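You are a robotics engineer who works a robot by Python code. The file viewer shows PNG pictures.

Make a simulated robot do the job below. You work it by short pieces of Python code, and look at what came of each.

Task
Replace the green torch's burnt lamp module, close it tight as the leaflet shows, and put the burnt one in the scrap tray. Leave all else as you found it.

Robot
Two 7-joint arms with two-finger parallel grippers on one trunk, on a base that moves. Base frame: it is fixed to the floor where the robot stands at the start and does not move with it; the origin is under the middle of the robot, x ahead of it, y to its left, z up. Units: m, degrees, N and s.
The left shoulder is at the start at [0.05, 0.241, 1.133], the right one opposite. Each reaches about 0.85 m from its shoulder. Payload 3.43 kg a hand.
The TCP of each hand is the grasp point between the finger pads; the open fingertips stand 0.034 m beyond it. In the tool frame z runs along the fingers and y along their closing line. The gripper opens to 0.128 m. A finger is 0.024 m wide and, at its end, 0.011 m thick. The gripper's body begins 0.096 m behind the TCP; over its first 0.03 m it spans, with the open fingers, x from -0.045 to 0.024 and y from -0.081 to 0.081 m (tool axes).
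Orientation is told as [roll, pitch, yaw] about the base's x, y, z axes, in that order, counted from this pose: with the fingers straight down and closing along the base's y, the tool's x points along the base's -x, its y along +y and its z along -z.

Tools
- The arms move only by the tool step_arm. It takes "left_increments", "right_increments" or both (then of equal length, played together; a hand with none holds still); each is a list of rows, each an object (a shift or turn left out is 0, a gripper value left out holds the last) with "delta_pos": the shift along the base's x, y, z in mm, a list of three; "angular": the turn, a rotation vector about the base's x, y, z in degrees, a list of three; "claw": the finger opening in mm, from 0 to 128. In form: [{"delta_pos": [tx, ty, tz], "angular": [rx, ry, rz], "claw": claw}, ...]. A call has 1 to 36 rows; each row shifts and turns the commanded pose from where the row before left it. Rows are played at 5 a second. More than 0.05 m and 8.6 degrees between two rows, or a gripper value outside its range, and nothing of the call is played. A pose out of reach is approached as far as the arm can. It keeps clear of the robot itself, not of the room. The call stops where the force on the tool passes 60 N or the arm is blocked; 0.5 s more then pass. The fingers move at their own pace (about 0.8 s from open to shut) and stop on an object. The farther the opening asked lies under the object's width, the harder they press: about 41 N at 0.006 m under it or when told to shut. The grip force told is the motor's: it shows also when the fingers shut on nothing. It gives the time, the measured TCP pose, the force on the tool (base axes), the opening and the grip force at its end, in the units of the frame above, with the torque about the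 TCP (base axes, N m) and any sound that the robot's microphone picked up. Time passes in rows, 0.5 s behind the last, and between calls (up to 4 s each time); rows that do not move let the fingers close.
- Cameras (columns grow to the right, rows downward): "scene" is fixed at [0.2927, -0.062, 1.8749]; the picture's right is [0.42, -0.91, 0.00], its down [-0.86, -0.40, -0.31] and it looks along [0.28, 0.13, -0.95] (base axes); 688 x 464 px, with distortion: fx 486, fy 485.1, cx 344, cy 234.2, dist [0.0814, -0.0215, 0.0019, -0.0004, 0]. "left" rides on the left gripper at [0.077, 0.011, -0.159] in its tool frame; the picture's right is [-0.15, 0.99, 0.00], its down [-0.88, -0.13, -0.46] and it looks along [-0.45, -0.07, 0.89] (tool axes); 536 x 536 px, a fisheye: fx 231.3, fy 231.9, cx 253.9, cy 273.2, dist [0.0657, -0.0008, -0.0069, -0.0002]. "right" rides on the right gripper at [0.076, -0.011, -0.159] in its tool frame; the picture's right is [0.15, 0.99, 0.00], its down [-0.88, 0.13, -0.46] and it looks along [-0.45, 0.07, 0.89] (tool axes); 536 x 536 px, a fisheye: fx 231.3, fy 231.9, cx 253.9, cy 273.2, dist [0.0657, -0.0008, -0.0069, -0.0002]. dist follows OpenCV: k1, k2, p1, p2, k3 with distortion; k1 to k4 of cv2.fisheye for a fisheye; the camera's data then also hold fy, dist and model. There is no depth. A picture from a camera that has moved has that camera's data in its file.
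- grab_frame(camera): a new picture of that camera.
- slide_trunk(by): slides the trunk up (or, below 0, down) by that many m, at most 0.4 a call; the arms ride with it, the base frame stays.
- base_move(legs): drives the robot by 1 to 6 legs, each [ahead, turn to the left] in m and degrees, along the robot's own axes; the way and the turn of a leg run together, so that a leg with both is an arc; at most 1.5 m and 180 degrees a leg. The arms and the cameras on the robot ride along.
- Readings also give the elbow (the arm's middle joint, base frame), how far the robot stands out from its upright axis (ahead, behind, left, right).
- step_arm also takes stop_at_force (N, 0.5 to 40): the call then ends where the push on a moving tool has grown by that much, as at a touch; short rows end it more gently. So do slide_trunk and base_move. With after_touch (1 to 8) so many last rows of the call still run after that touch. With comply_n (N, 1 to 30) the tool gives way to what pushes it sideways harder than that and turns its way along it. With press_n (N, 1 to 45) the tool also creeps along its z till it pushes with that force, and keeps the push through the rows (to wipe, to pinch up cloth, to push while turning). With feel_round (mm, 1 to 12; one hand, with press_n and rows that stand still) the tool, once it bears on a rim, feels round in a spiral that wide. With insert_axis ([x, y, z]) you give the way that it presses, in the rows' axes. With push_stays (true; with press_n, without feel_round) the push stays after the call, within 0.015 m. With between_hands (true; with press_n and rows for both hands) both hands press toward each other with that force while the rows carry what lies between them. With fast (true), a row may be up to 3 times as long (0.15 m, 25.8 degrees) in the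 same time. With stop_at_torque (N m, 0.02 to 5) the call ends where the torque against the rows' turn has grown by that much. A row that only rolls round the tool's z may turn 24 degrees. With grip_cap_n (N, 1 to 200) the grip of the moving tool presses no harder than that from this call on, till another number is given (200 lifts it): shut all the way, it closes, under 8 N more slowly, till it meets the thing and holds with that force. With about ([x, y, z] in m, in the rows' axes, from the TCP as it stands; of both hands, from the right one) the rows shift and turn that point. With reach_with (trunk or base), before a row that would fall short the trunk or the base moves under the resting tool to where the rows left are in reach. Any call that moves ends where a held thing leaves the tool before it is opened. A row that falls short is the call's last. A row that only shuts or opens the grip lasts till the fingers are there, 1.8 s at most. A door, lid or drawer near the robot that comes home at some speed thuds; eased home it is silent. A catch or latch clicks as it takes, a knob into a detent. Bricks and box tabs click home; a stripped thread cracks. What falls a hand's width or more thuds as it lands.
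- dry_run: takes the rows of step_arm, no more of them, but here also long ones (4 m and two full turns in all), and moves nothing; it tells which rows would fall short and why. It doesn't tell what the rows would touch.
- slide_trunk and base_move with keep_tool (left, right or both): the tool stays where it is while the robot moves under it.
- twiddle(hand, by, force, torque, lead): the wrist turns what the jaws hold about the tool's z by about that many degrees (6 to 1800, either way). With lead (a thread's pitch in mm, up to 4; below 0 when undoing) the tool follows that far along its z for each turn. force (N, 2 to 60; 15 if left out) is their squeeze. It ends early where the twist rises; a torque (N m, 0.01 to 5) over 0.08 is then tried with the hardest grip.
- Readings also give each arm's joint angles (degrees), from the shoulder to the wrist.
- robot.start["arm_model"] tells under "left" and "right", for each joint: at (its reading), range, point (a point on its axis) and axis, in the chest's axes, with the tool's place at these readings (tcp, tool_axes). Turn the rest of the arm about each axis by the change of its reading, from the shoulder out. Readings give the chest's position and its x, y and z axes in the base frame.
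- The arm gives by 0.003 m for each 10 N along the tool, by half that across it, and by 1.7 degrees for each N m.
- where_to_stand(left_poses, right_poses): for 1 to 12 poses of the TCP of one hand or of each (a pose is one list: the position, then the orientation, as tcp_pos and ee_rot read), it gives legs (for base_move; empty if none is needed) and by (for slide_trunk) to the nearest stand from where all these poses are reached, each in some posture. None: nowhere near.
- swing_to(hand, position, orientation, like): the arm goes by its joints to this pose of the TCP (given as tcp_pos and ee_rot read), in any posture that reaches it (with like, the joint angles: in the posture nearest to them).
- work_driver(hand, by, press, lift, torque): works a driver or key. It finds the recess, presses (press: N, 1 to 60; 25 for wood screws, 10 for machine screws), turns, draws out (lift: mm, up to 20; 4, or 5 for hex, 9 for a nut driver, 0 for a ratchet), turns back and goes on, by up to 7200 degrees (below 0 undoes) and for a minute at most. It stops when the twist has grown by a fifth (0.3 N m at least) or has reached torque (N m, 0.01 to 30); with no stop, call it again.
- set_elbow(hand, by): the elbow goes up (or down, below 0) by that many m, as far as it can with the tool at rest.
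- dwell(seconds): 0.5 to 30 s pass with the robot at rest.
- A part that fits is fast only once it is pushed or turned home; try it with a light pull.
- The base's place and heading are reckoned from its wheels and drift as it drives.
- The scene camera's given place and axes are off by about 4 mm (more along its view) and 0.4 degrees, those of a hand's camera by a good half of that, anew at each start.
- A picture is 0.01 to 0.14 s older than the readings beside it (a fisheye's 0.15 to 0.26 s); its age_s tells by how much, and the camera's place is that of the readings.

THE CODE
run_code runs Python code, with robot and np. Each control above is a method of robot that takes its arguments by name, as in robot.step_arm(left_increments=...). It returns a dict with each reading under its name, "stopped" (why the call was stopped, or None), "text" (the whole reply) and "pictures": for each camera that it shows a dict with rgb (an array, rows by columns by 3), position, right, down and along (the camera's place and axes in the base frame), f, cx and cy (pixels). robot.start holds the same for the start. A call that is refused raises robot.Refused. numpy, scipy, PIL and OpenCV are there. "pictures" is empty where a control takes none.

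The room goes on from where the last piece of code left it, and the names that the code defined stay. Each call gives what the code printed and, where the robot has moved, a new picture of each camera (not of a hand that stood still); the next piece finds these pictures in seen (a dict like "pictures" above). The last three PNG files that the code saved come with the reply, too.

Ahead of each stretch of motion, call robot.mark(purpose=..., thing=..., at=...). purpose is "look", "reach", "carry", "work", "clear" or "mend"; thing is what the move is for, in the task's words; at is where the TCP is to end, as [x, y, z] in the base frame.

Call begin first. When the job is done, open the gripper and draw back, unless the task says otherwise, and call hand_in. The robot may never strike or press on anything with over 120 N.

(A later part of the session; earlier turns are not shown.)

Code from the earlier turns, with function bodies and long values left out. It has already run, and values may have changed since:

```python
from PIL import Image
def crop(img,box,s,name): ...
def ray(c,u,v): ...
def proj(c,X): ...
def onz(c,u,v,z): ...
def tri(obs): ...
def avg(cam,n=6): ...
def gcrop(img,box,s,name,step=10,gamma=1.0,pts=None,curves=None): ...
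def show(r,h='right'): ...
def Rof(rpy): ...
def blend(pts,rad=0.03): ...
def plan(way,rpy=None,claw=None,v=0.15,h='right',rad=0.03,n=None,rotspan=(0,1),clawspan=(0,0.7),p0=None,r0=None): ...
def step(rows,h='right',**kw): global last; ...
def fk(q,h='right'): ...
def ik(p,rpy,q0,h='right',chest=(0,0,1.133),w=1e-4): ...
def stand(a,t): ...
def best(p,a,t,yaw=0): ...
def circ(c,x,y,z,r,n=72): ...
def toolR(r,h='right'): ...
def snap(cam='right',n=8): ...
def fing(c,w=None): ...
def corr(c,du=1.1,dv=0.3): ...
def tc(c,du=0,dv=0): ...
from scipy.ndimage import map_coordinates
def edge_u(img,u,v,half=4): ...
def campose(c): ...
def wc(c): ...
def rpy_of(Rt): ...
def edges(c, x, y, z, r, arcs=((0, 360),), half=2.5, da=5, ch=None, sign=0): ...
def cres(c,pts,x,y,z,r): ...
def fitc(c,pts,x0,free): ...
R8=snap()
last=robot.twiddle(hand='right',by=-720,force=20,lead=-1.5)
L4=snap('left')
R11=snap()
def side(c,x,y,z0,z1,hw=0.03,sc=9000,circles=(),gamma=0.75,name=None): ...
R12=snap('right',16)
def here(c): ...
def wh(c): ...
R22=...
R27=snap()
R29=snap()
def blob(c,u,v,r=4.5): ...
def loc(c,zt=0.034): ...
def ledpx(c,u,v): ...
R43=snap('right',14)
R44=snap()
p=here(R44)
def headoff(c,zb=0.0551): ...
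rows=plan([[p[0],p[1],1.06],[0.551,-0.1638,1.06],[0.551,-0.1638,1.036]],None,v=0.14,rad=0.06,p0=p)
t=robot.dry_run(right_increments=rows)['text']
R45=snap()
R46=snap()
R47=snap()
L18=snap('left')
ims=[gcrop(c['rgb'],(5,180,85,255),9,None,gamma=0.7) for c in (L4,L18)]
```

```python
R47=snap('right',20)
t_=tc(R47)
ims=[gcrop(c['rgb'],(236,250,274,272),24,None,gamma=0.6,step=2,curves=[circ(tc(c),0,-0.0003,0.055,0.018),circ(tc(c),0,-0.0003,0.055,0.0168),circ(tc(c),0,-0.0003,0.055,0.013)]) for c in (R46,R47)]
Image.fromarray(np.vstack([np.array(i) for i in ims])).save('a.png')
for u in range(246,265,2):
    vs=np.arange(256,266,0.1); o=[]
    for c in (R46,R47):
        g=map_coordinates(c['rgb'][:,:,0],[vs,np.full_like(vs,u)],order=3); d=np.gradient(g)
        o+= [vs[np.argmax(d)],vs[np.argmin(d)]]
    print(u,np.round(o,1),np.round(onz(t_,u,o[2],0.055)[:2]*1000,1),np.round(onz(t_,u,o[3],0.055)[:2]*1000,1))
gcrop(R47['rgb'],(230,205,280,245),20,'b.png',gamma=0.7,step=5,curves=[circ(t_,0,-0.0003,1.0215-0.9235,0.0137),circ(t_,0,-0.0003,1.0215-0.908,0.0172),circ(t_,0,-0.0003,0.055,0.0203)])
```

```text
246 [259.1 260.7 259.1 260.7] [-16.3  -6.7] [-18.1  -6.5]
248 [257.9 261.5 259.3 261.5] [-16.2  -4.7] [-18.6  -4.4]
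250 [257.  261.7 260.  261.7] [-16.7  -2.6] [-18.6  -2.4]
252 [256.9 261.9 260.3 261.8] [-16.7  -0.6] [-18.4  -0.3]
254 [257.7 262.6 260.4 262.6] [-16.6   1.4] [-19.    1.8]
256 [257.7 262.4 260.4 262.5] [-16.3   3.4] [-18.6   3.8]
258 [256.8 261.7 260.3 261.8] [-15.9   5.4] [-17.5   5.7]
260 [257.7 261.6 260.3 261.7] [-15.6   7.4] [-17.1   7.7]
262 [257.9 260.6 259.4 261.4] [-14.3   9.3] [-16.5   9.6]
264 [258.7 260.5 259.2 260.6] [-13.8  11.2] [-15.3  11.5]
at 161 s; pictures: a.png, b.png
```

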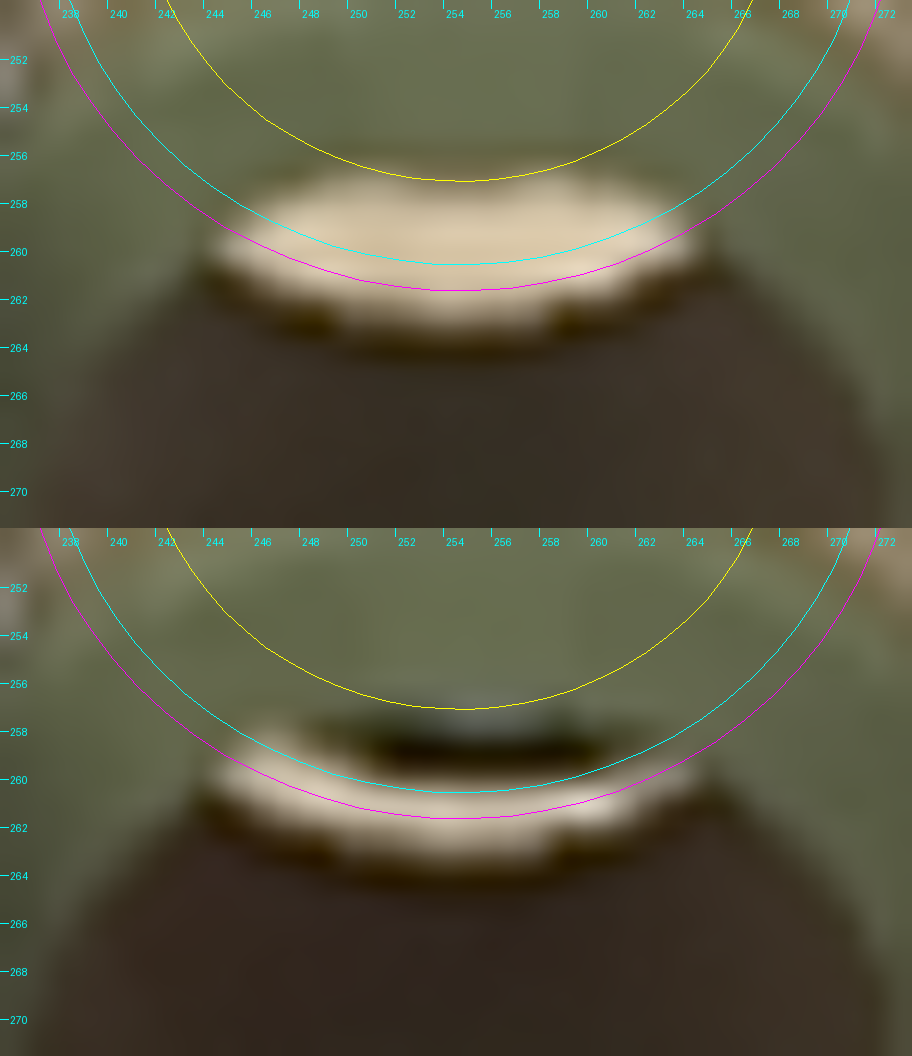

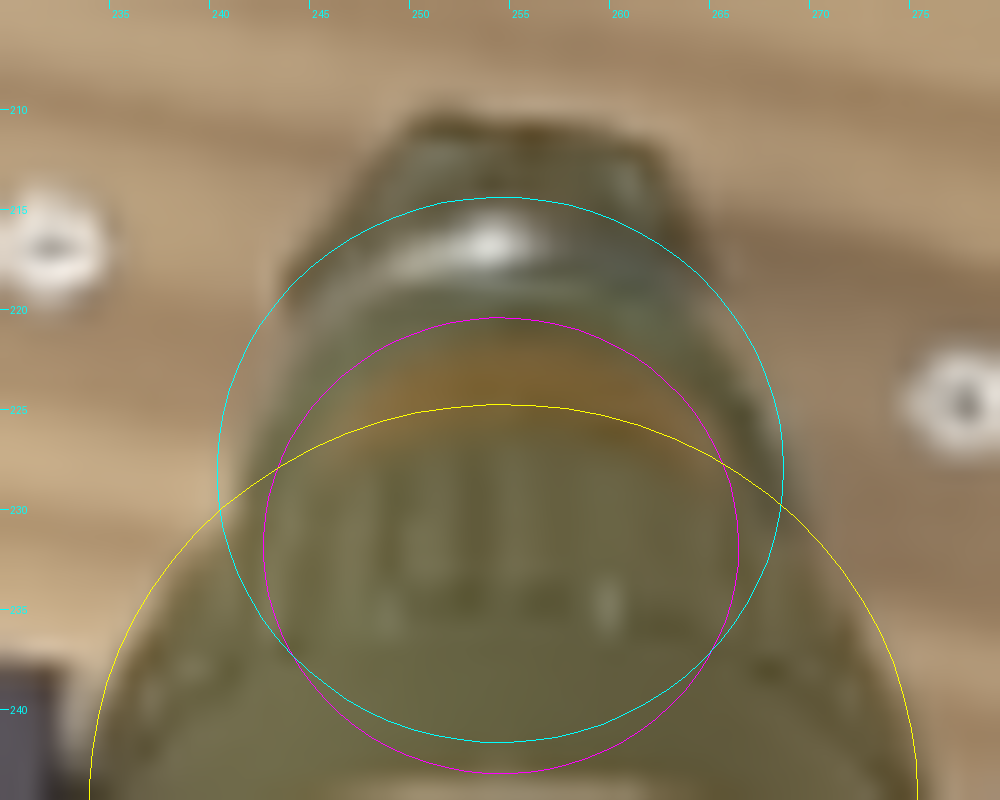

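```python
robot.mark(purpose='carry',thing="green torch's head",at=[0.551,-0.1635,0.97])
step([{'delta_pos':[-0.2,0.3,1.5]},{'delta_pos':[-0.5,0.7,0.3]}]+[{'delta_pos':[0,0,-d]} for d in [1.5,2.5,4]+[5]*7+[3,3]+[2]*5],stop_at_force=4)
R48=snap();L19=snap('left');print(here(R48),loc(R48,0.055))
ims=[gcrop(c['rgb'],(210,200,300,310),7,None,gamma=0.6,curves=[circ(tc(c),0,0,-0.007,0.0199)]) for c in (R8,R48)]
Image.fromarray(np.hstack([np.array(i) for i in ims])).save('a.png')
ims=[gcrop(c['rgb'],(5,180,85,255),9,None,gamma=0.7) for c in (L4,L19)]
Image.fromarray(np.hstack([np.array(i) for i in ims])).save('b.png')
```

```text
t 162.8 stop stopped in row 6 (right hand): the force on the tool changed by as much as was asked; the commanded pose now lies on the row's line, as far along as the tool got pos [0.5497, -0.165, 1.0218] rot [-0.1, 0.1, 0.0] F [-0.4, -0.2, 0.2] T [0.01, 0.0, 0.0] w 0.0402 g 22.2 q [-4.4, 118.7, 12.9, 118.5, -61.2, 83.1, -122.9]
[ 0.5504 -0.1648  1.0217] [  -1.11   -1.12 1021.68   63.67  551.45 -163.84]
at 163 s; pictures: scene, a.png, b.png
```

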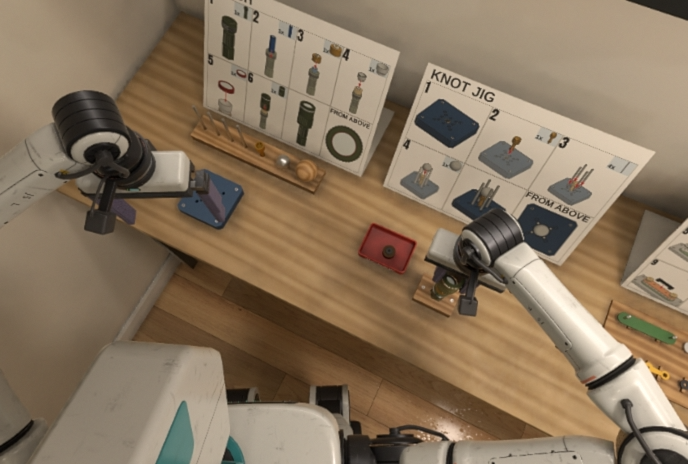

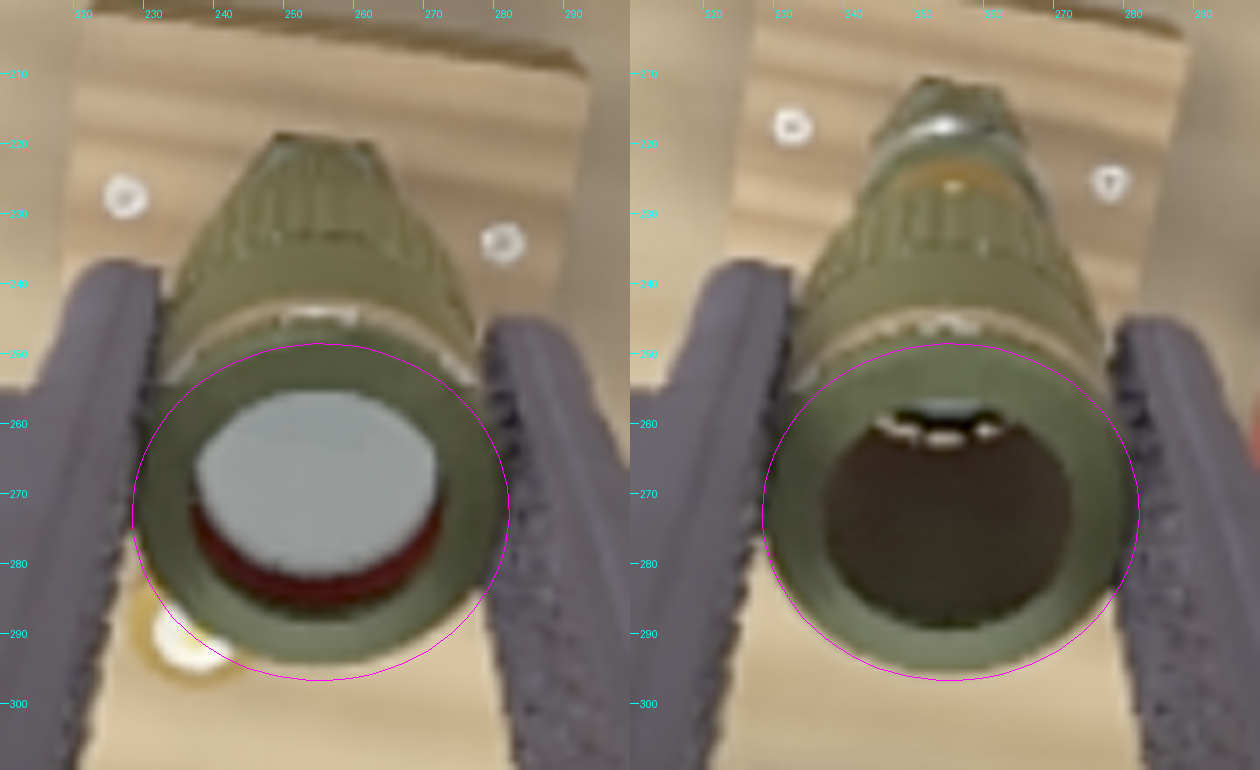

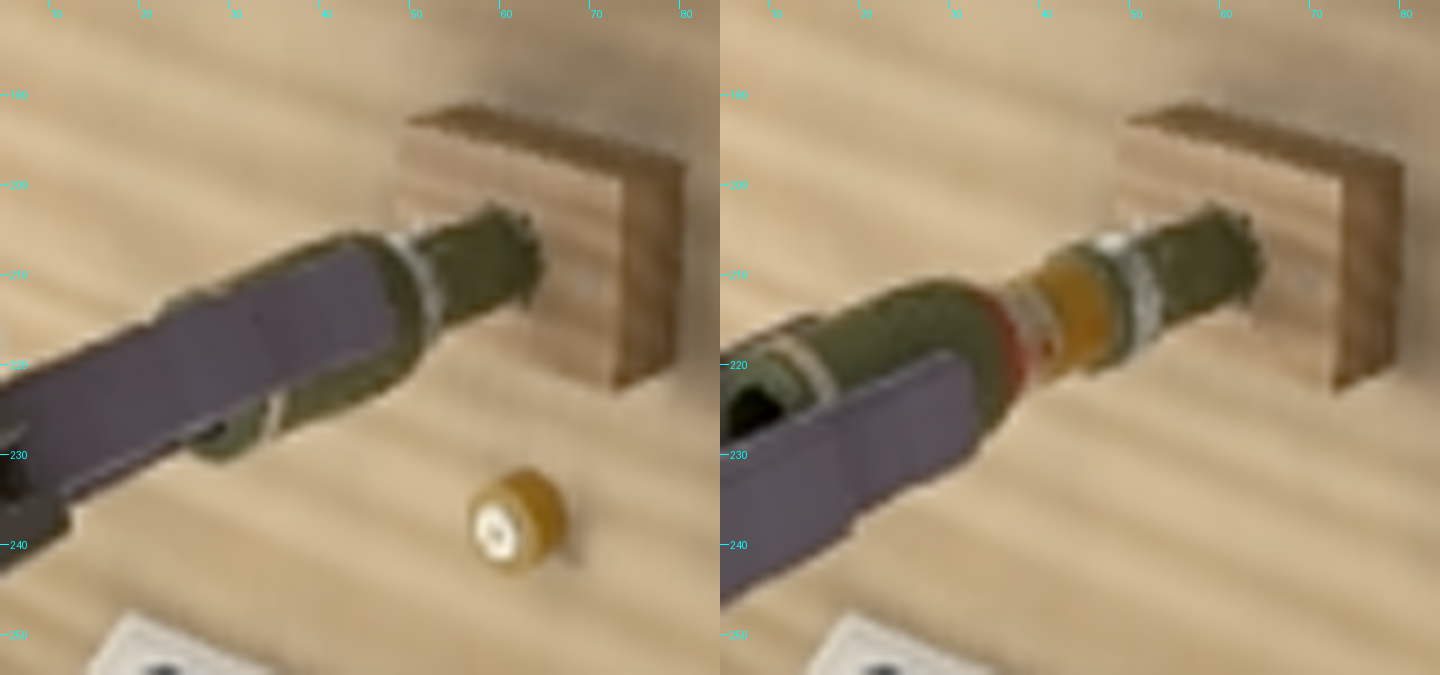

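```python
robot.mark(purpose='mend',thing="green torch's head",at=[0.5507,-0.1632,1.023])
R48=snap('right',16)
step([{'delta_pos':[0.1,0.6,1.5]},{'delta_pos':[0.2,1.1,0]}])
R49=snap('right',16);print(here(R49),loc(R49,0.055))
ims=[gcrop(c['rgb'],(236,250,274,268),24,None,gamma=0.6,step=2,curves=[circ(tc(c),-0.0008,-0.0003,0.055,0.018),circ(tc(c),-0.0008,-0.0003,here(c)[2]-0.9665,0.0168)]) for c in (R47,R48,R49)]
Image.fromarray(np.vstack([np.array(i) for i in ims])).save('a.png')
ims=[gcrop(c['rgb'],(225,205,285,245),12,None,gamma=0.7,step=5,curves=[circ(tc(c),-0.0008,-0.0003,here(c)[2]-0.9235,0.0137),circ(tc(c),-0.0008,-0.0003,here(c)[2]-0.908,0.0172)]) for c in (R48,R49)]
Image.fromarray(np.hstack([np.array(i) for i in ims])).save('b.png')
print(last['text'])
```

```text
t 163.5 stop None pos [0.5513, -0.164, 1.0228] rot [-0.1, 0.1, 0.0] F [0.3, 0.1, -0.4] T [0.0, -0.01, -0.03] w 0.0402 g 21.9 q [-4.8, 119.2, 13.4, 118.3, -60.7, 83.1, -122.8]
[ 0.5513 -0.1638  1.0235] [  -1.39   -0.14 1023.46   63.82  552.63 -163.72]
clock: 163.5
left_tcp_pos: [0.4268, 0.2846, 1.1723]
left_ee_rot: [-0.1, 0.0, 26.1]
left_wrist_force: [-0.5, -0.4, 1.0]
left_torque: [-0.02, 0.0, 0.01]
left_gripper_width: 0.128
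left_gripper_force: 0.0
left_joint angles: [122.2, 20.8, -84.5, 79.6, -61.9, 110.7, -114.5]
left_elbow: [0.1987, 0.4469, 1.2931]
right_tcp_pos: [0.5513, -0.164, 1.0228]
right_ee_rot: [-0.1, 0.1, 0.0]
right_wrist_force: [0.3, 0.1, -0.4]
right_torque: [0.0, -0.01, -0.03]
right_gripper_width: 0.0402
right_gripper_force: 21.9
right_joint angles: [-4.8, 119.2, 13.4, 118.3, -60.7, 83.1, -122.8]
right_elbow: [0.3764, -0.4023, 1.2866]
right joints allow a turn about the tool's z of: [310.0, -50.0]
trunk travel left (down, up): [-0.305, 0.096]
robot x, y, heading: [0.075, 0.0185, 26.0]
stands out: [0.477, 0.28, 0.397, 0.583]
chest position: [0.0771, 0.0177, 1.1339]
chest axes: [[0.8988, 0.4384, -0.0001], [-0.4384, 0.8988, 0.0], [0.0001, 0.0, 1.0]]
at 164 s; pictures: scene, a.png, b.png
```

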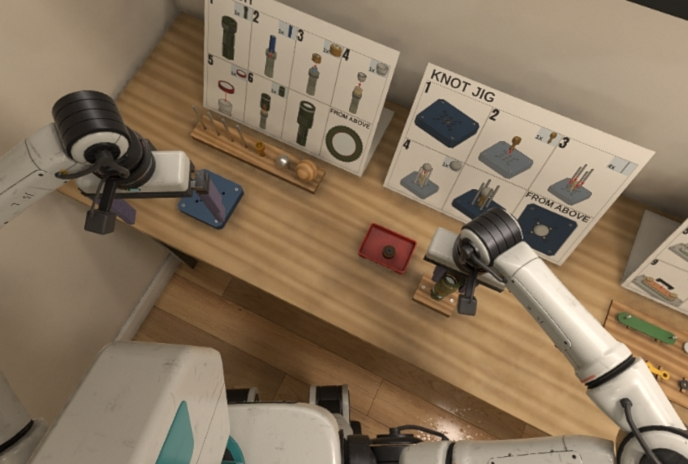

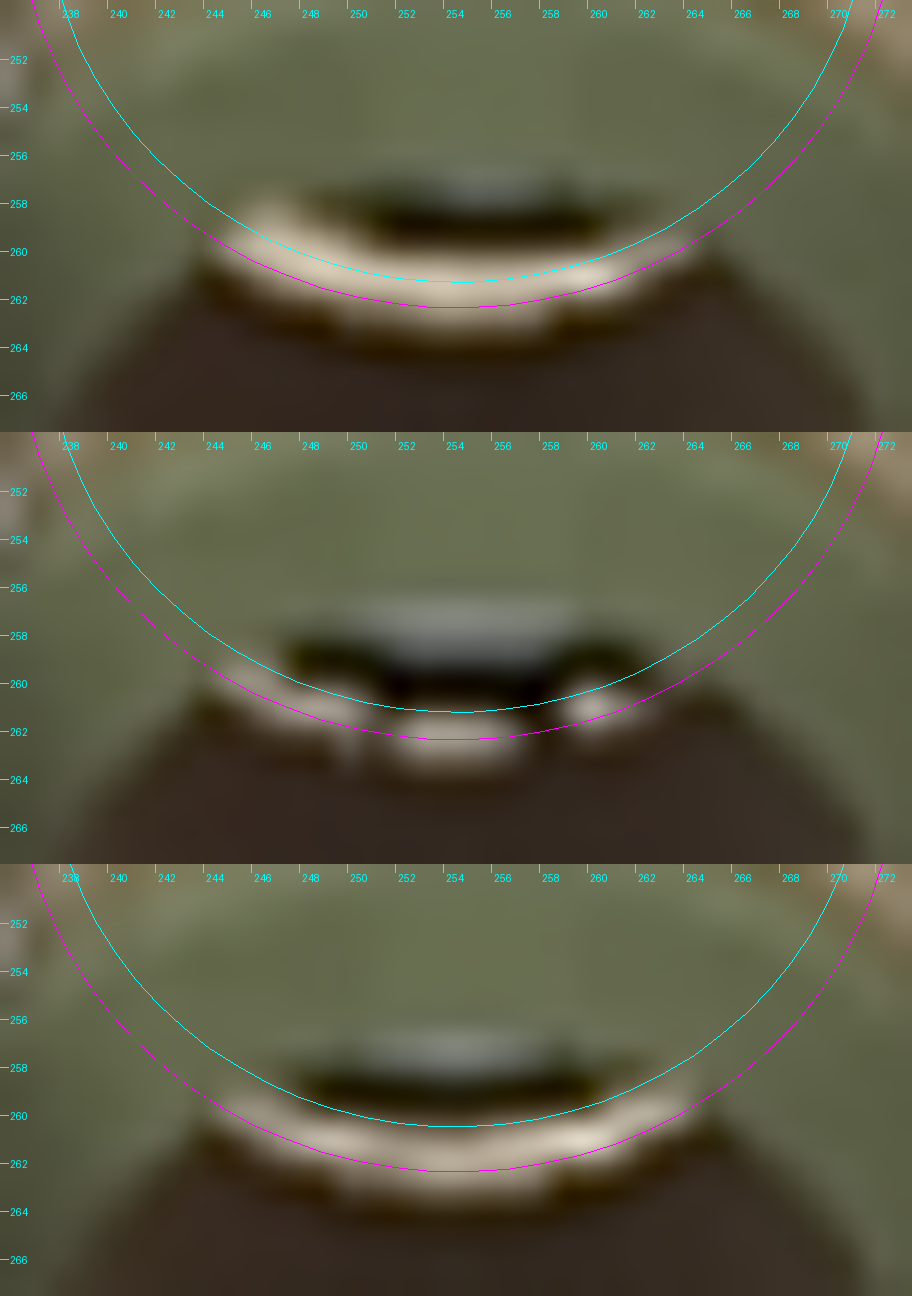

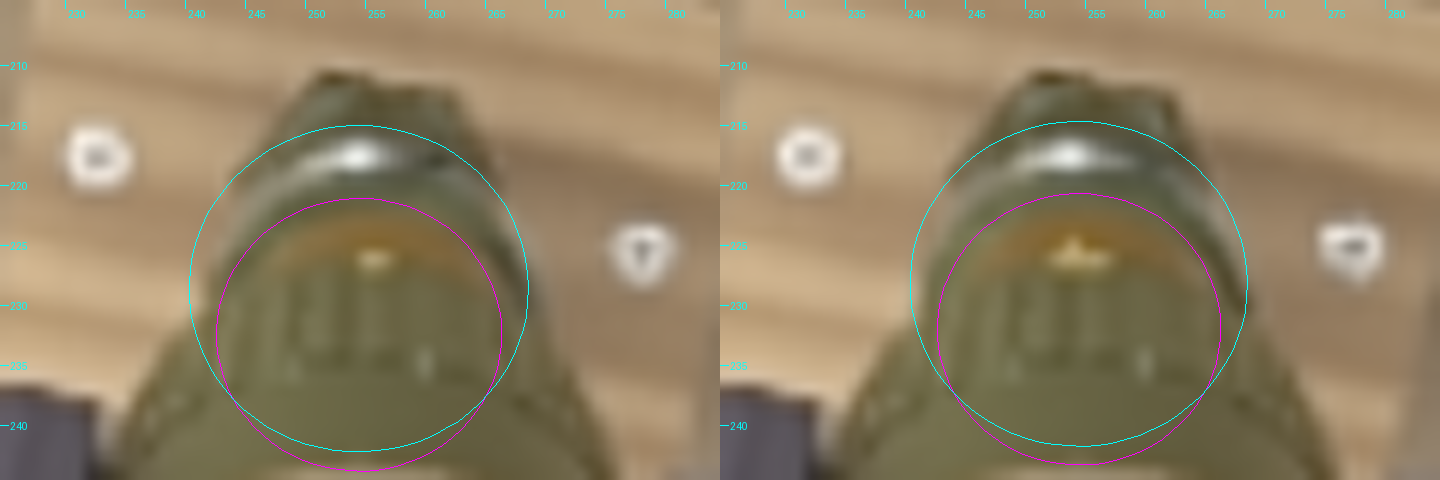

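```python
robot.mark(purpose='carry',thing="green torch's head",at=[0.551,-0.1635,0.97])
step([{'delta_pos':[0.1,0.2,-1.5]},{'delta_pos':[0,0.1,-2.5]},{'delta_pos':[0,0,-4]}]+[{'delta_pos':[0.07,0.04,-5]}]*7+[{'delta_pos':[0,0,-d]} for d in [3,3]+[2]*5],stop_at_force=4)
R50=snap();L20=snap('left');print(here(R50),loc(R50,0.055))
ims=[gcrop(c['rgb'],(210,200,300,310),7,None,gamma=0.6,curves=[circ(tc(c),0,0,-0.007,0.0199)]) for c in (R8,R50)]
Image.fromarray(np.hstack([np.array(i) for i in ims])).save('a.png')
ims=[gcrop(c['rgb'],(5,180,85,255),9,None,gamma=0.7) for c in (L4,L20)]
Image.fromarray(np.hstack([np.array(i) for i in ims])).save('b.png')
```

```text
t 164.6 stop stopped in row 3 (right hand): the force on the tool changed by as much as was asked; the commanded pose now lies on the row's line, as far along as the tool got pos [0.5525, -0.1622, 1.0212] rot [-0.1, 0.1, 0.0] F [-0.2, 0.2, 0.4] T [-0.01, 0.01, 0.02] w 0.0402 g 22.3 q [-5.0, 119.1, 13.4, 118.3, -60.9, 82.9, -122.8]
[ 0.5519 -0.1625  1.0211] [  -0.41    0.92 1021.1    63.3   552.22 -163.56]
at 165 s; pictures: scene, a.png, b.png
```

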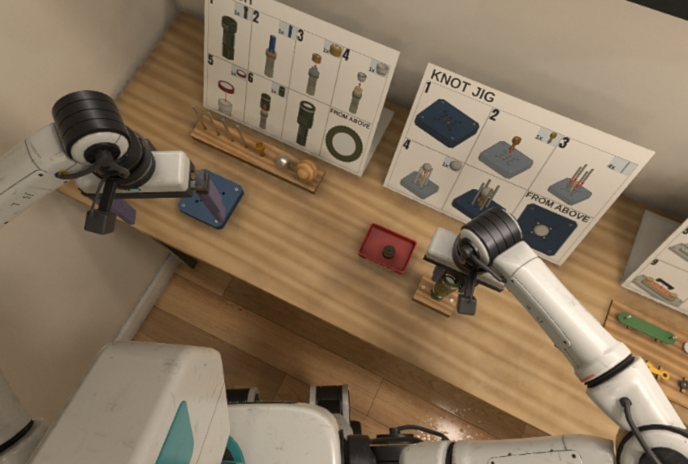

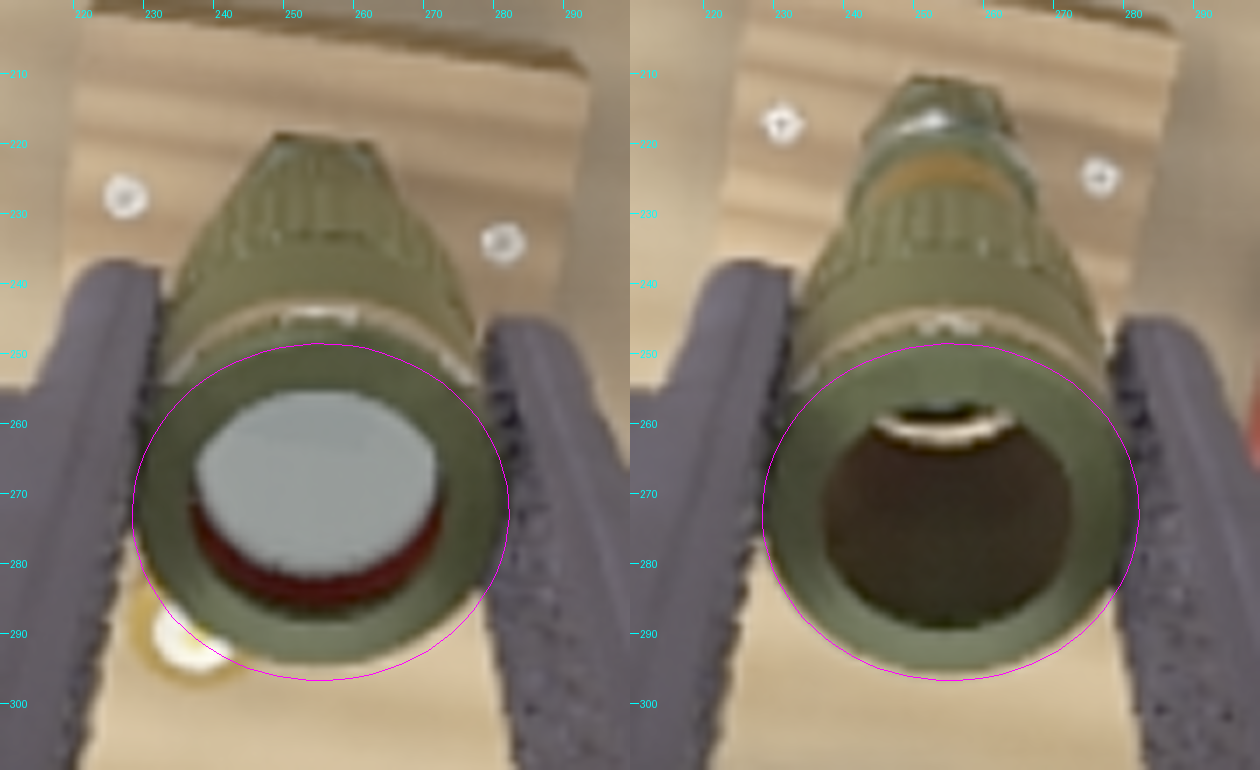

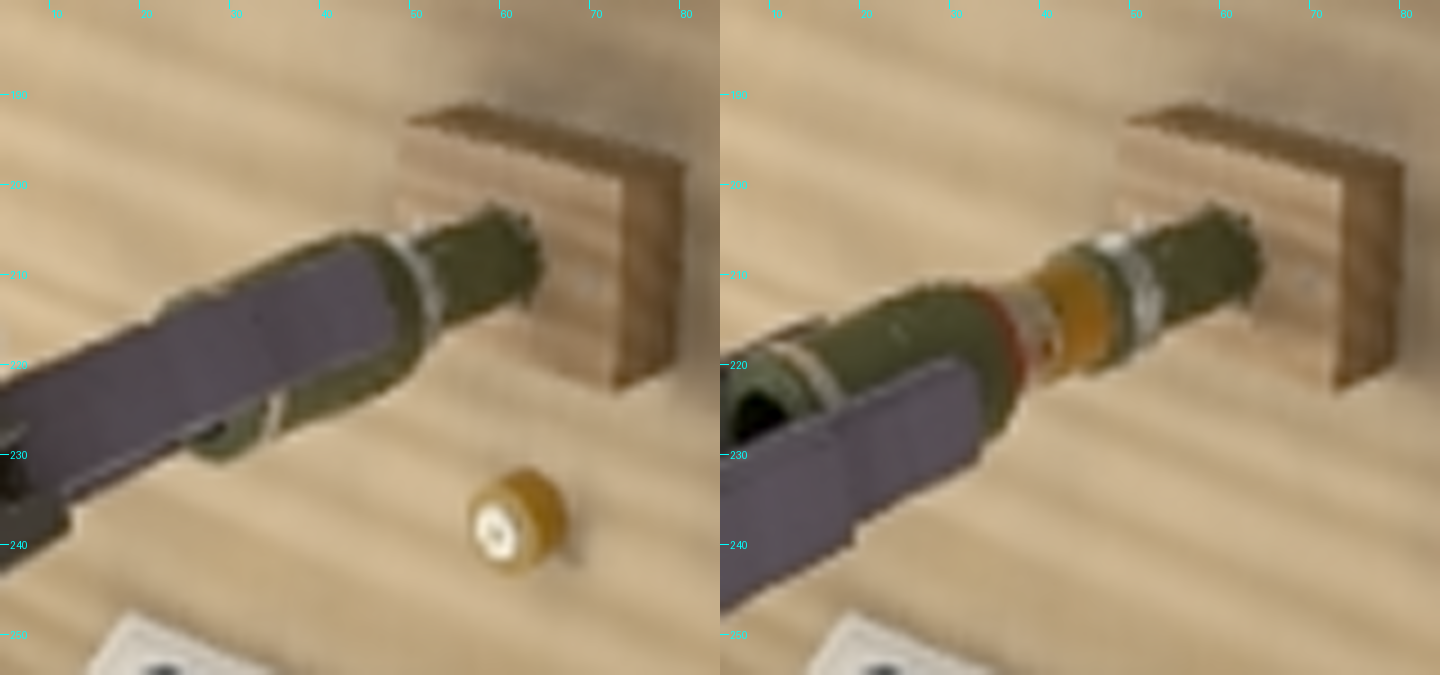

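```python
R50=snap('right',16)
hx,hy=0.5603,-0.3517
ims=[side(wh(c),hx,hy,0.815,0.925,circles=[(hx,hy,0.840,0.020),(hx,hy,0.902,0.020),(hx,hy,0.902,0.013)],sc=8000) for c in (R22,R27,R29)]
Image.fromarray(np.hstack([np.array(i) for i in ims])).save('a.png')
ims=[gcrop(c['rgb'],(236,250,274,268),24,None,gamma=0.6,step=2,curves=[circ(tc(c),-0.0008,-0.0003,0.055,0.018),circ(tc(c),-0.0008,-0.0003,here(c)[2]-0.9665,0.0168)]) for c in (R49,R50,R44)]
Image.fromarray(np.vstack([np.array(i) for i in ims])).save('b.png')
for nm in ('R3','R6','R8','R10','R12','R43','R44','R50'):
    c=globals()[nm]
    e=edges(tc(c),0.0005,-0.0003,-0.008,0.0133,((-20,200),) if nm in('R3','R6','R8','R10') else ((0,360),),half=3,ch=[1,1,1]); x,s=fitc(tc(c),e,[0,0,-0.007,0.0133],[0,1,3]); print(nm,x*1000,s,len(e))
gcrop(R43['rgb'],(215,215,295,300),13,'c.png',gamma=0.6,curves=[circ(tc(R43),0.001,-0.0005,0.055,0.02),circ(tc(R43),0.001,-0.0005,-0.007,0.02)])
```

```text
R3 [-1.5292  0.5941 -7.     14.0129] 0.6531867744631829 45
R6 [ 0.331  -0.6093 -7.     13.5587] 0.15543145345454779 45
R8 [ 1.0723 -0.6158 -7.     13.4586] 0.27810522072753746 45
R10 [ 0.1643 -0.3418 -7.     13.4159] 0.12224693761596259 45
R12 [ 0.325  -0.4071 -7.     13.5026] 0.12349053591338169 72
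R43 [ 1.1325 -0.4498 -7.     13.5172] 0.11100718185133754 72
R44 [ 0.0161 -0.4439 -7.     13.4649] 0.13803719538618042 72
R50 [-0.09   -0.3764 -7.     13.4237] 0.3399406408806227 68
at 165 s; pictures: a.png, b.png, c.png
```

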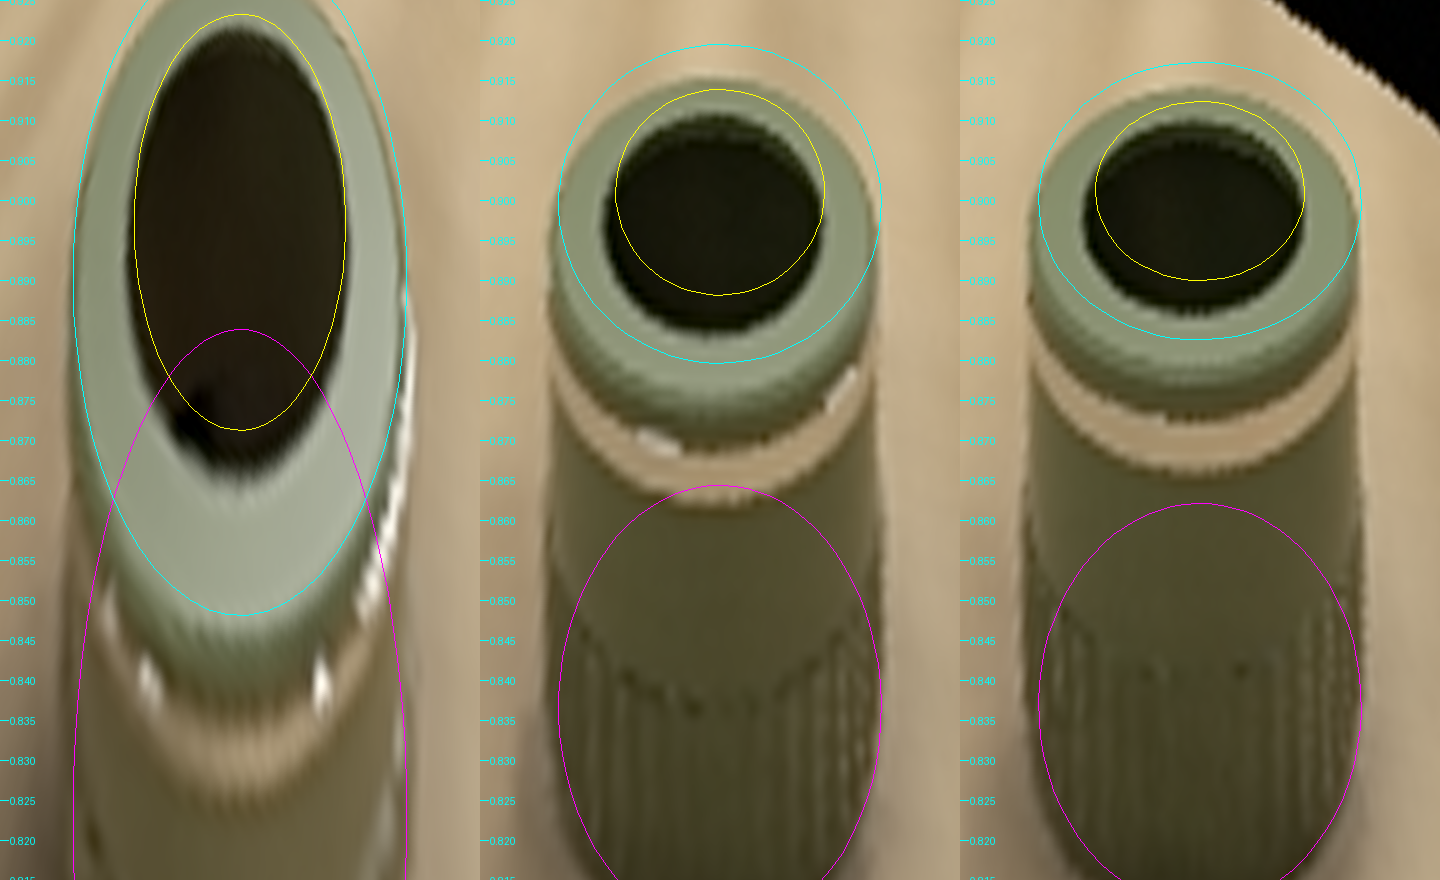

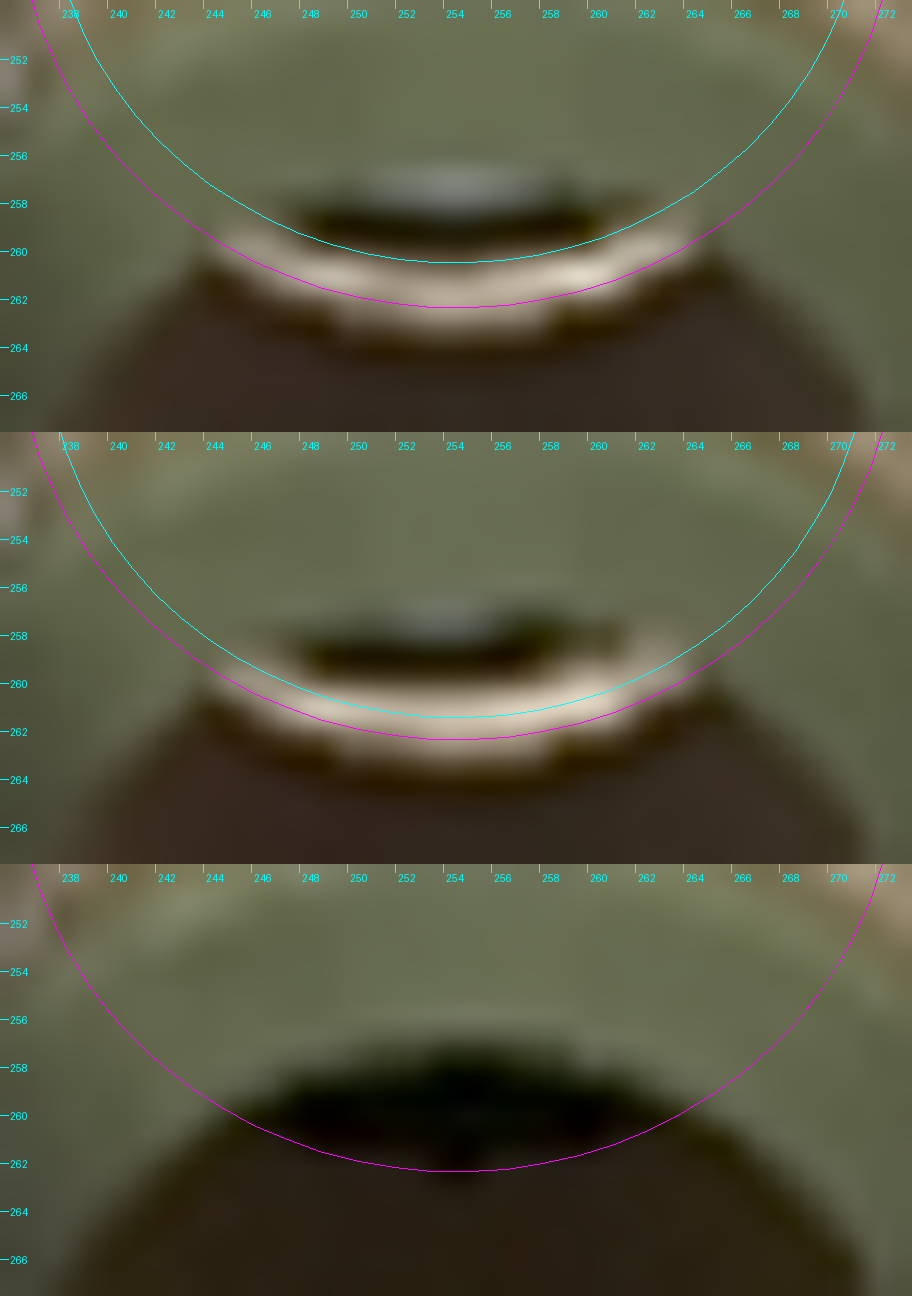

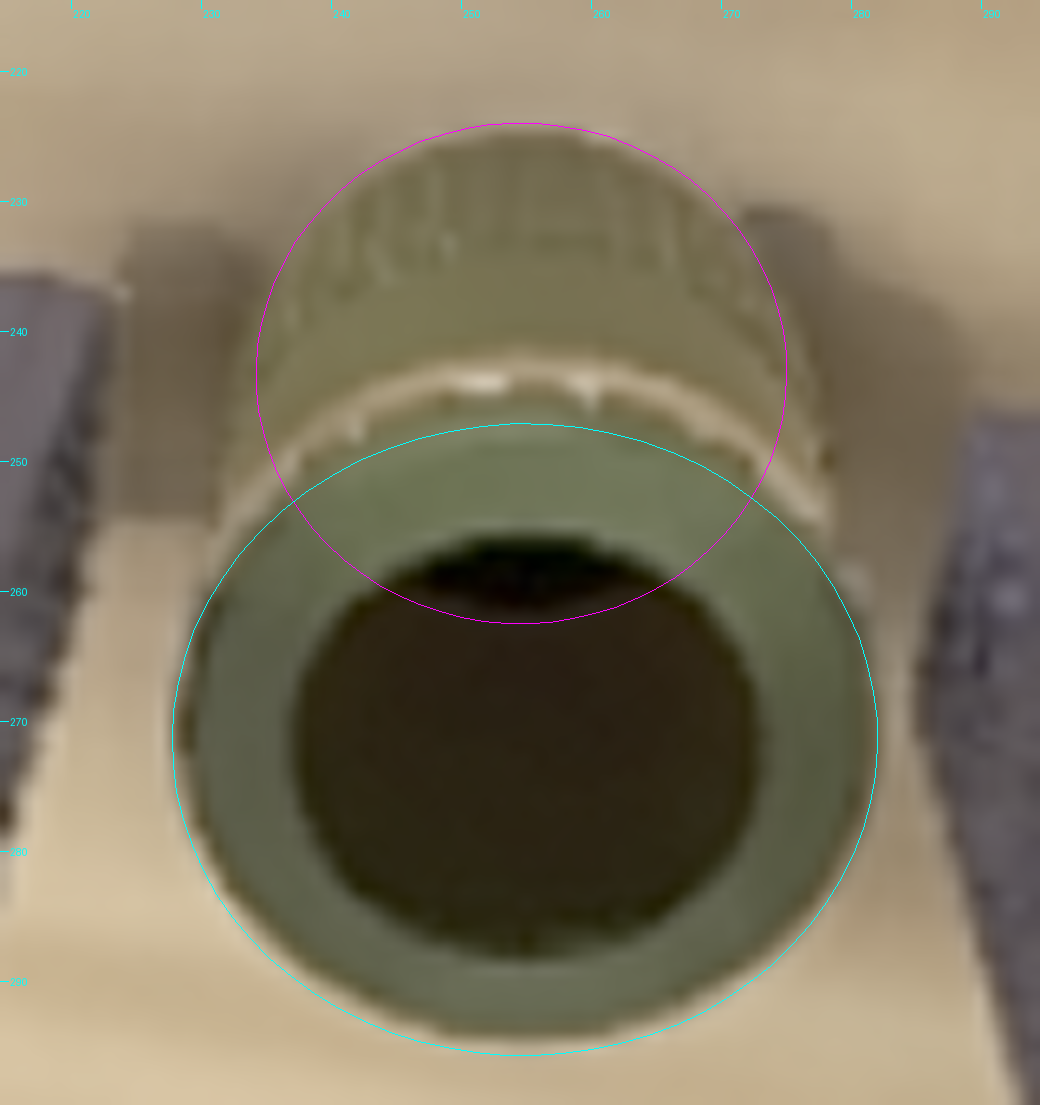

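```python
robot.mark(purpose='mend',thing="green torch's head",at=[0.5502,-0.1638,0.97])
step([{'delta_pos':[-0.3,-0.15,1.5]},{'delta_pos':[-1.15,-0.55,0.3]}]+[{'delta_pos':[0,0,-d]} for d in [1,1.2,1.5,2.5,4]+[5]*7+[3]+[2]*5],stop_at_force=4)
R51=snap('right',12);L21=snap('left');print(here(R51),loc(R51,0.055))
ims=[gcrop(c['rgb'],(210,200,300,310),7,None,gamma=0.6,curves=[circ(tc(c),0,0,-0.007,0.0199)]) for c in (R8,R51)]
Image.fromarray(np.hstack([np.array(i) for i in ims])).save('a.png')
ims=[gcrop(c['rgb'],(5,180,85,255),9,None,gamma=0.7) for c in (L4,L21)]
Image.fromarray(np.hstack([np.array(i) for i in ims])).save('b.png')
if here(R51)[2]>1.01:
    ims=[gcrop(c['rgb'],(236,250,274,268),24,None,gamma=0.6,step=2,curves=[circ(tc(c),-0.0013,-0.0004,here(c)[2]-0.9665,0.0168)]) for c in (R48,R50,R51)]
    Image.fromarray(np.vstack([np.array(i) for i in ims])).save('c.png')
```

```text
t 166.5 stop stopped in row 7 (right hand): the force on the tool changed by as much as was asked; the commanded pose now lies on the row's line, as far along as the tool got pos [0.5503, -0.1634, 1.0196] rot [-0.1, 0.1, 0.0] F [0.5, -0.3, -1.6] T [0.02, -0.01, -0.01] w 0.0402 g 22.3 q [-4.6, 118.7, 13.1, 118.7, -61.1, 83.0, -122.6]
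[ 0.5502 -0.1637  1.02  ] [  -1.58    0.06 1020.     63.44  551.57 -163.8 ]
at 167 s; pictures: scene, a.png, b.png, c.png
```

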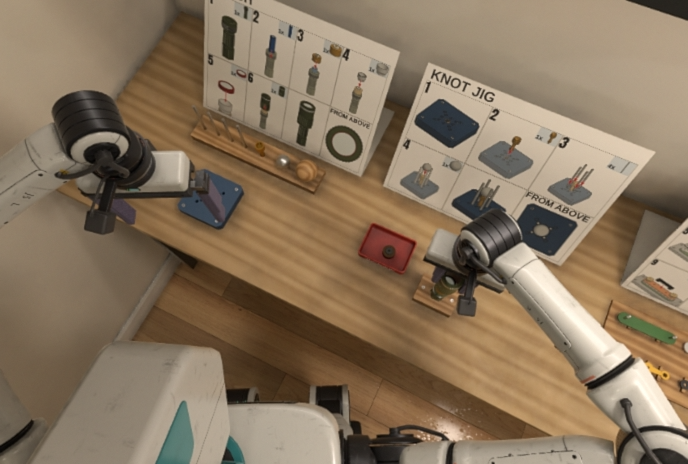

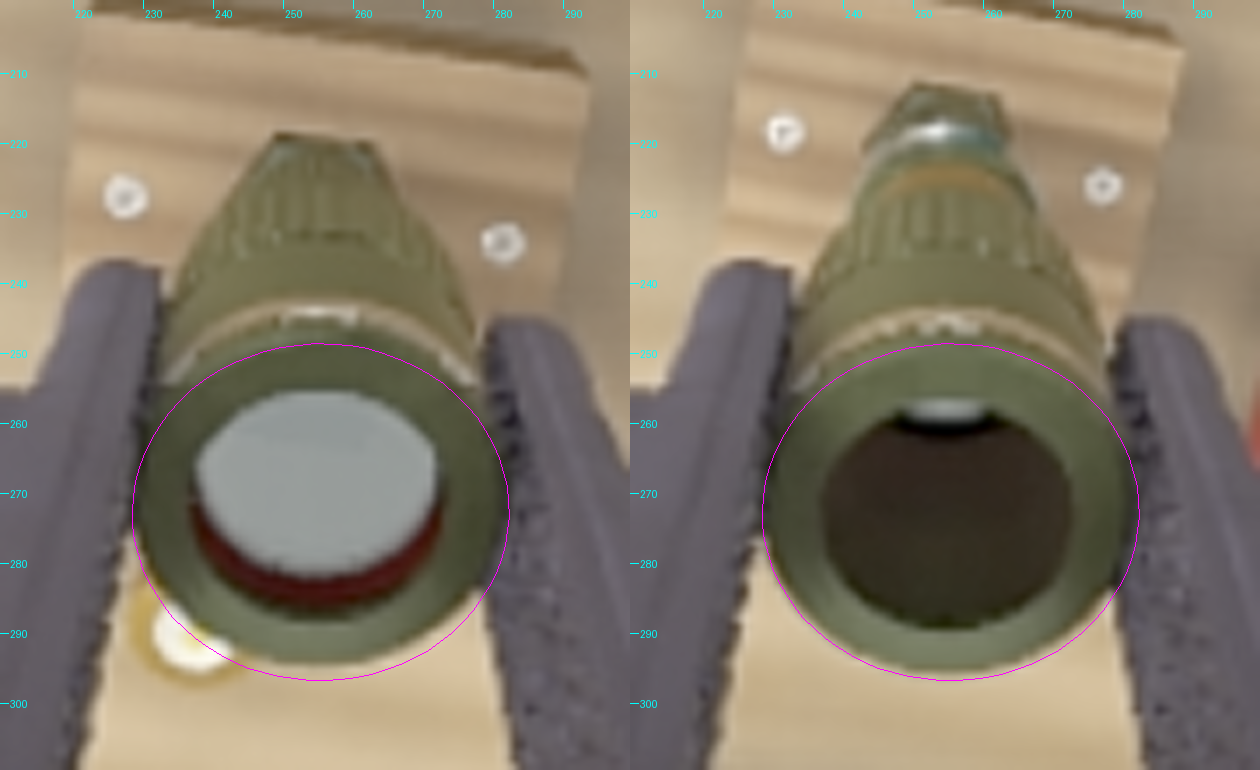

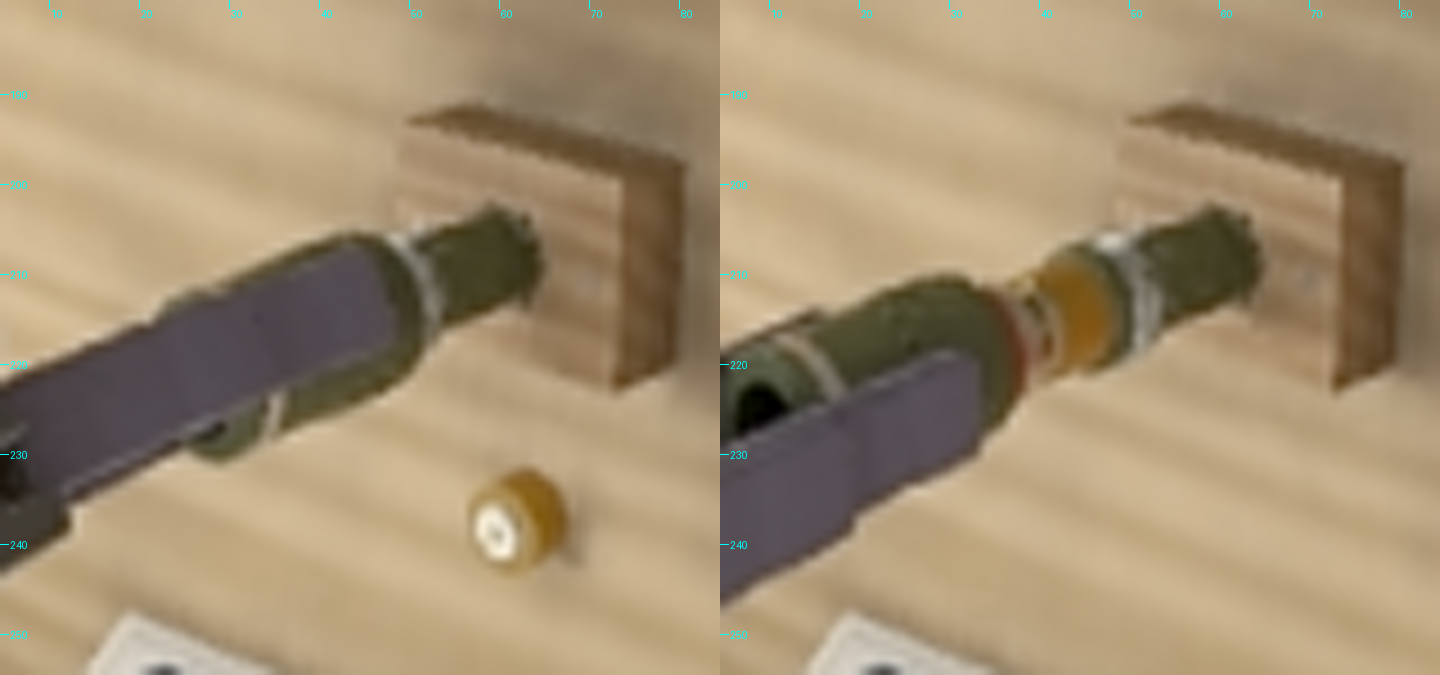

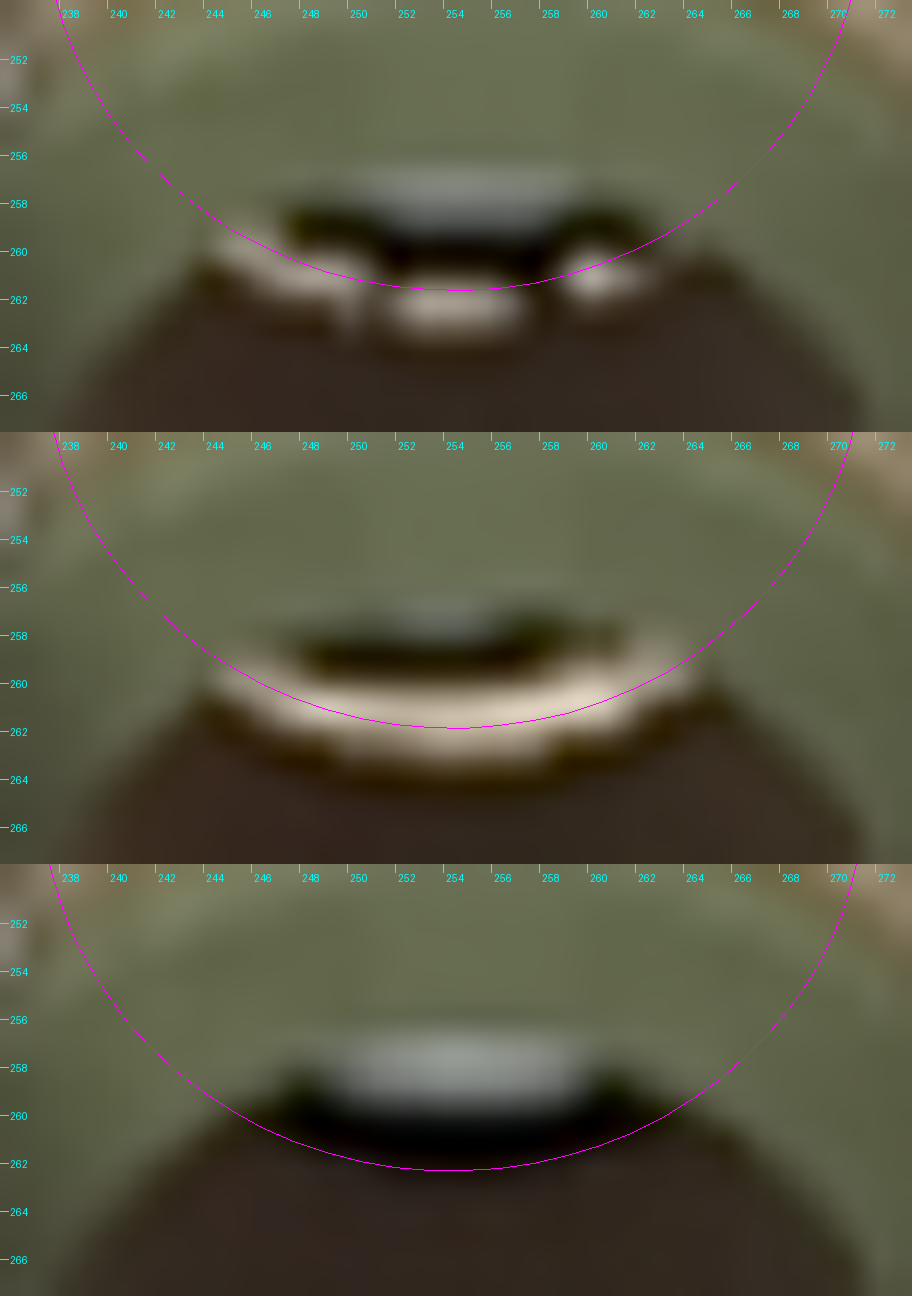

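```python
robot.mark(purpose='carry',thing="green torch's head",at=[0.5505,-0.1638,0.97])
step([{'delta_pos':[0,0,-d]} for d in [1,1.5,2.5,4]]+[{'delta_pos':[0.1,0.04,-5]}]*7+[{'delta_pos':[0,0,-d]} for d in [3]+[2]*5],stop_at_force=6)
R52=snap('right',12);L22=snap('left');print(here(R52),loc(R52,0.055))
ims=[gcrop(c['rgb'],(210,200,300,310),7,None,gamma=0.6,curves=[circ(tc(c),0,0,-0.007,0.0199)]) for c in (R8,R52)]
Image.fromarray(np.hstack([np.array(i) for i in ims])).save('a.png')
ims=[gcrop(c['rgb'],(5,180,85,255),9,None,gamma=0.7) for c in (L4,L22)]
Image.fromarray(np.hstack([np.array(i) for i in ims])).save('b.png')
```

```text
t 170.3 stop stopped in row 16 (right hand): the force on the tool changed by as much as was asked; the commanded pose now lies on the row's line, as far along as the tool got pos [0.5507, -0.1635, 0.9705] rot [-0.1, 0.0, -0.1] F [0.7, -2.2, 1.3] T [-0.04, -0.03, -0.03] w 0.0402 g 22.1 q [-9.2, 116.4, 10.2, 121.9, -67.5, 76.7, -120.2]
[ 0.5505 -0.1624  0.971 ] [  -1.17    0.73  970.97   63.46  551.71 -163.21]
at 170 s; pictures: scene, right, a.png, b.png
```

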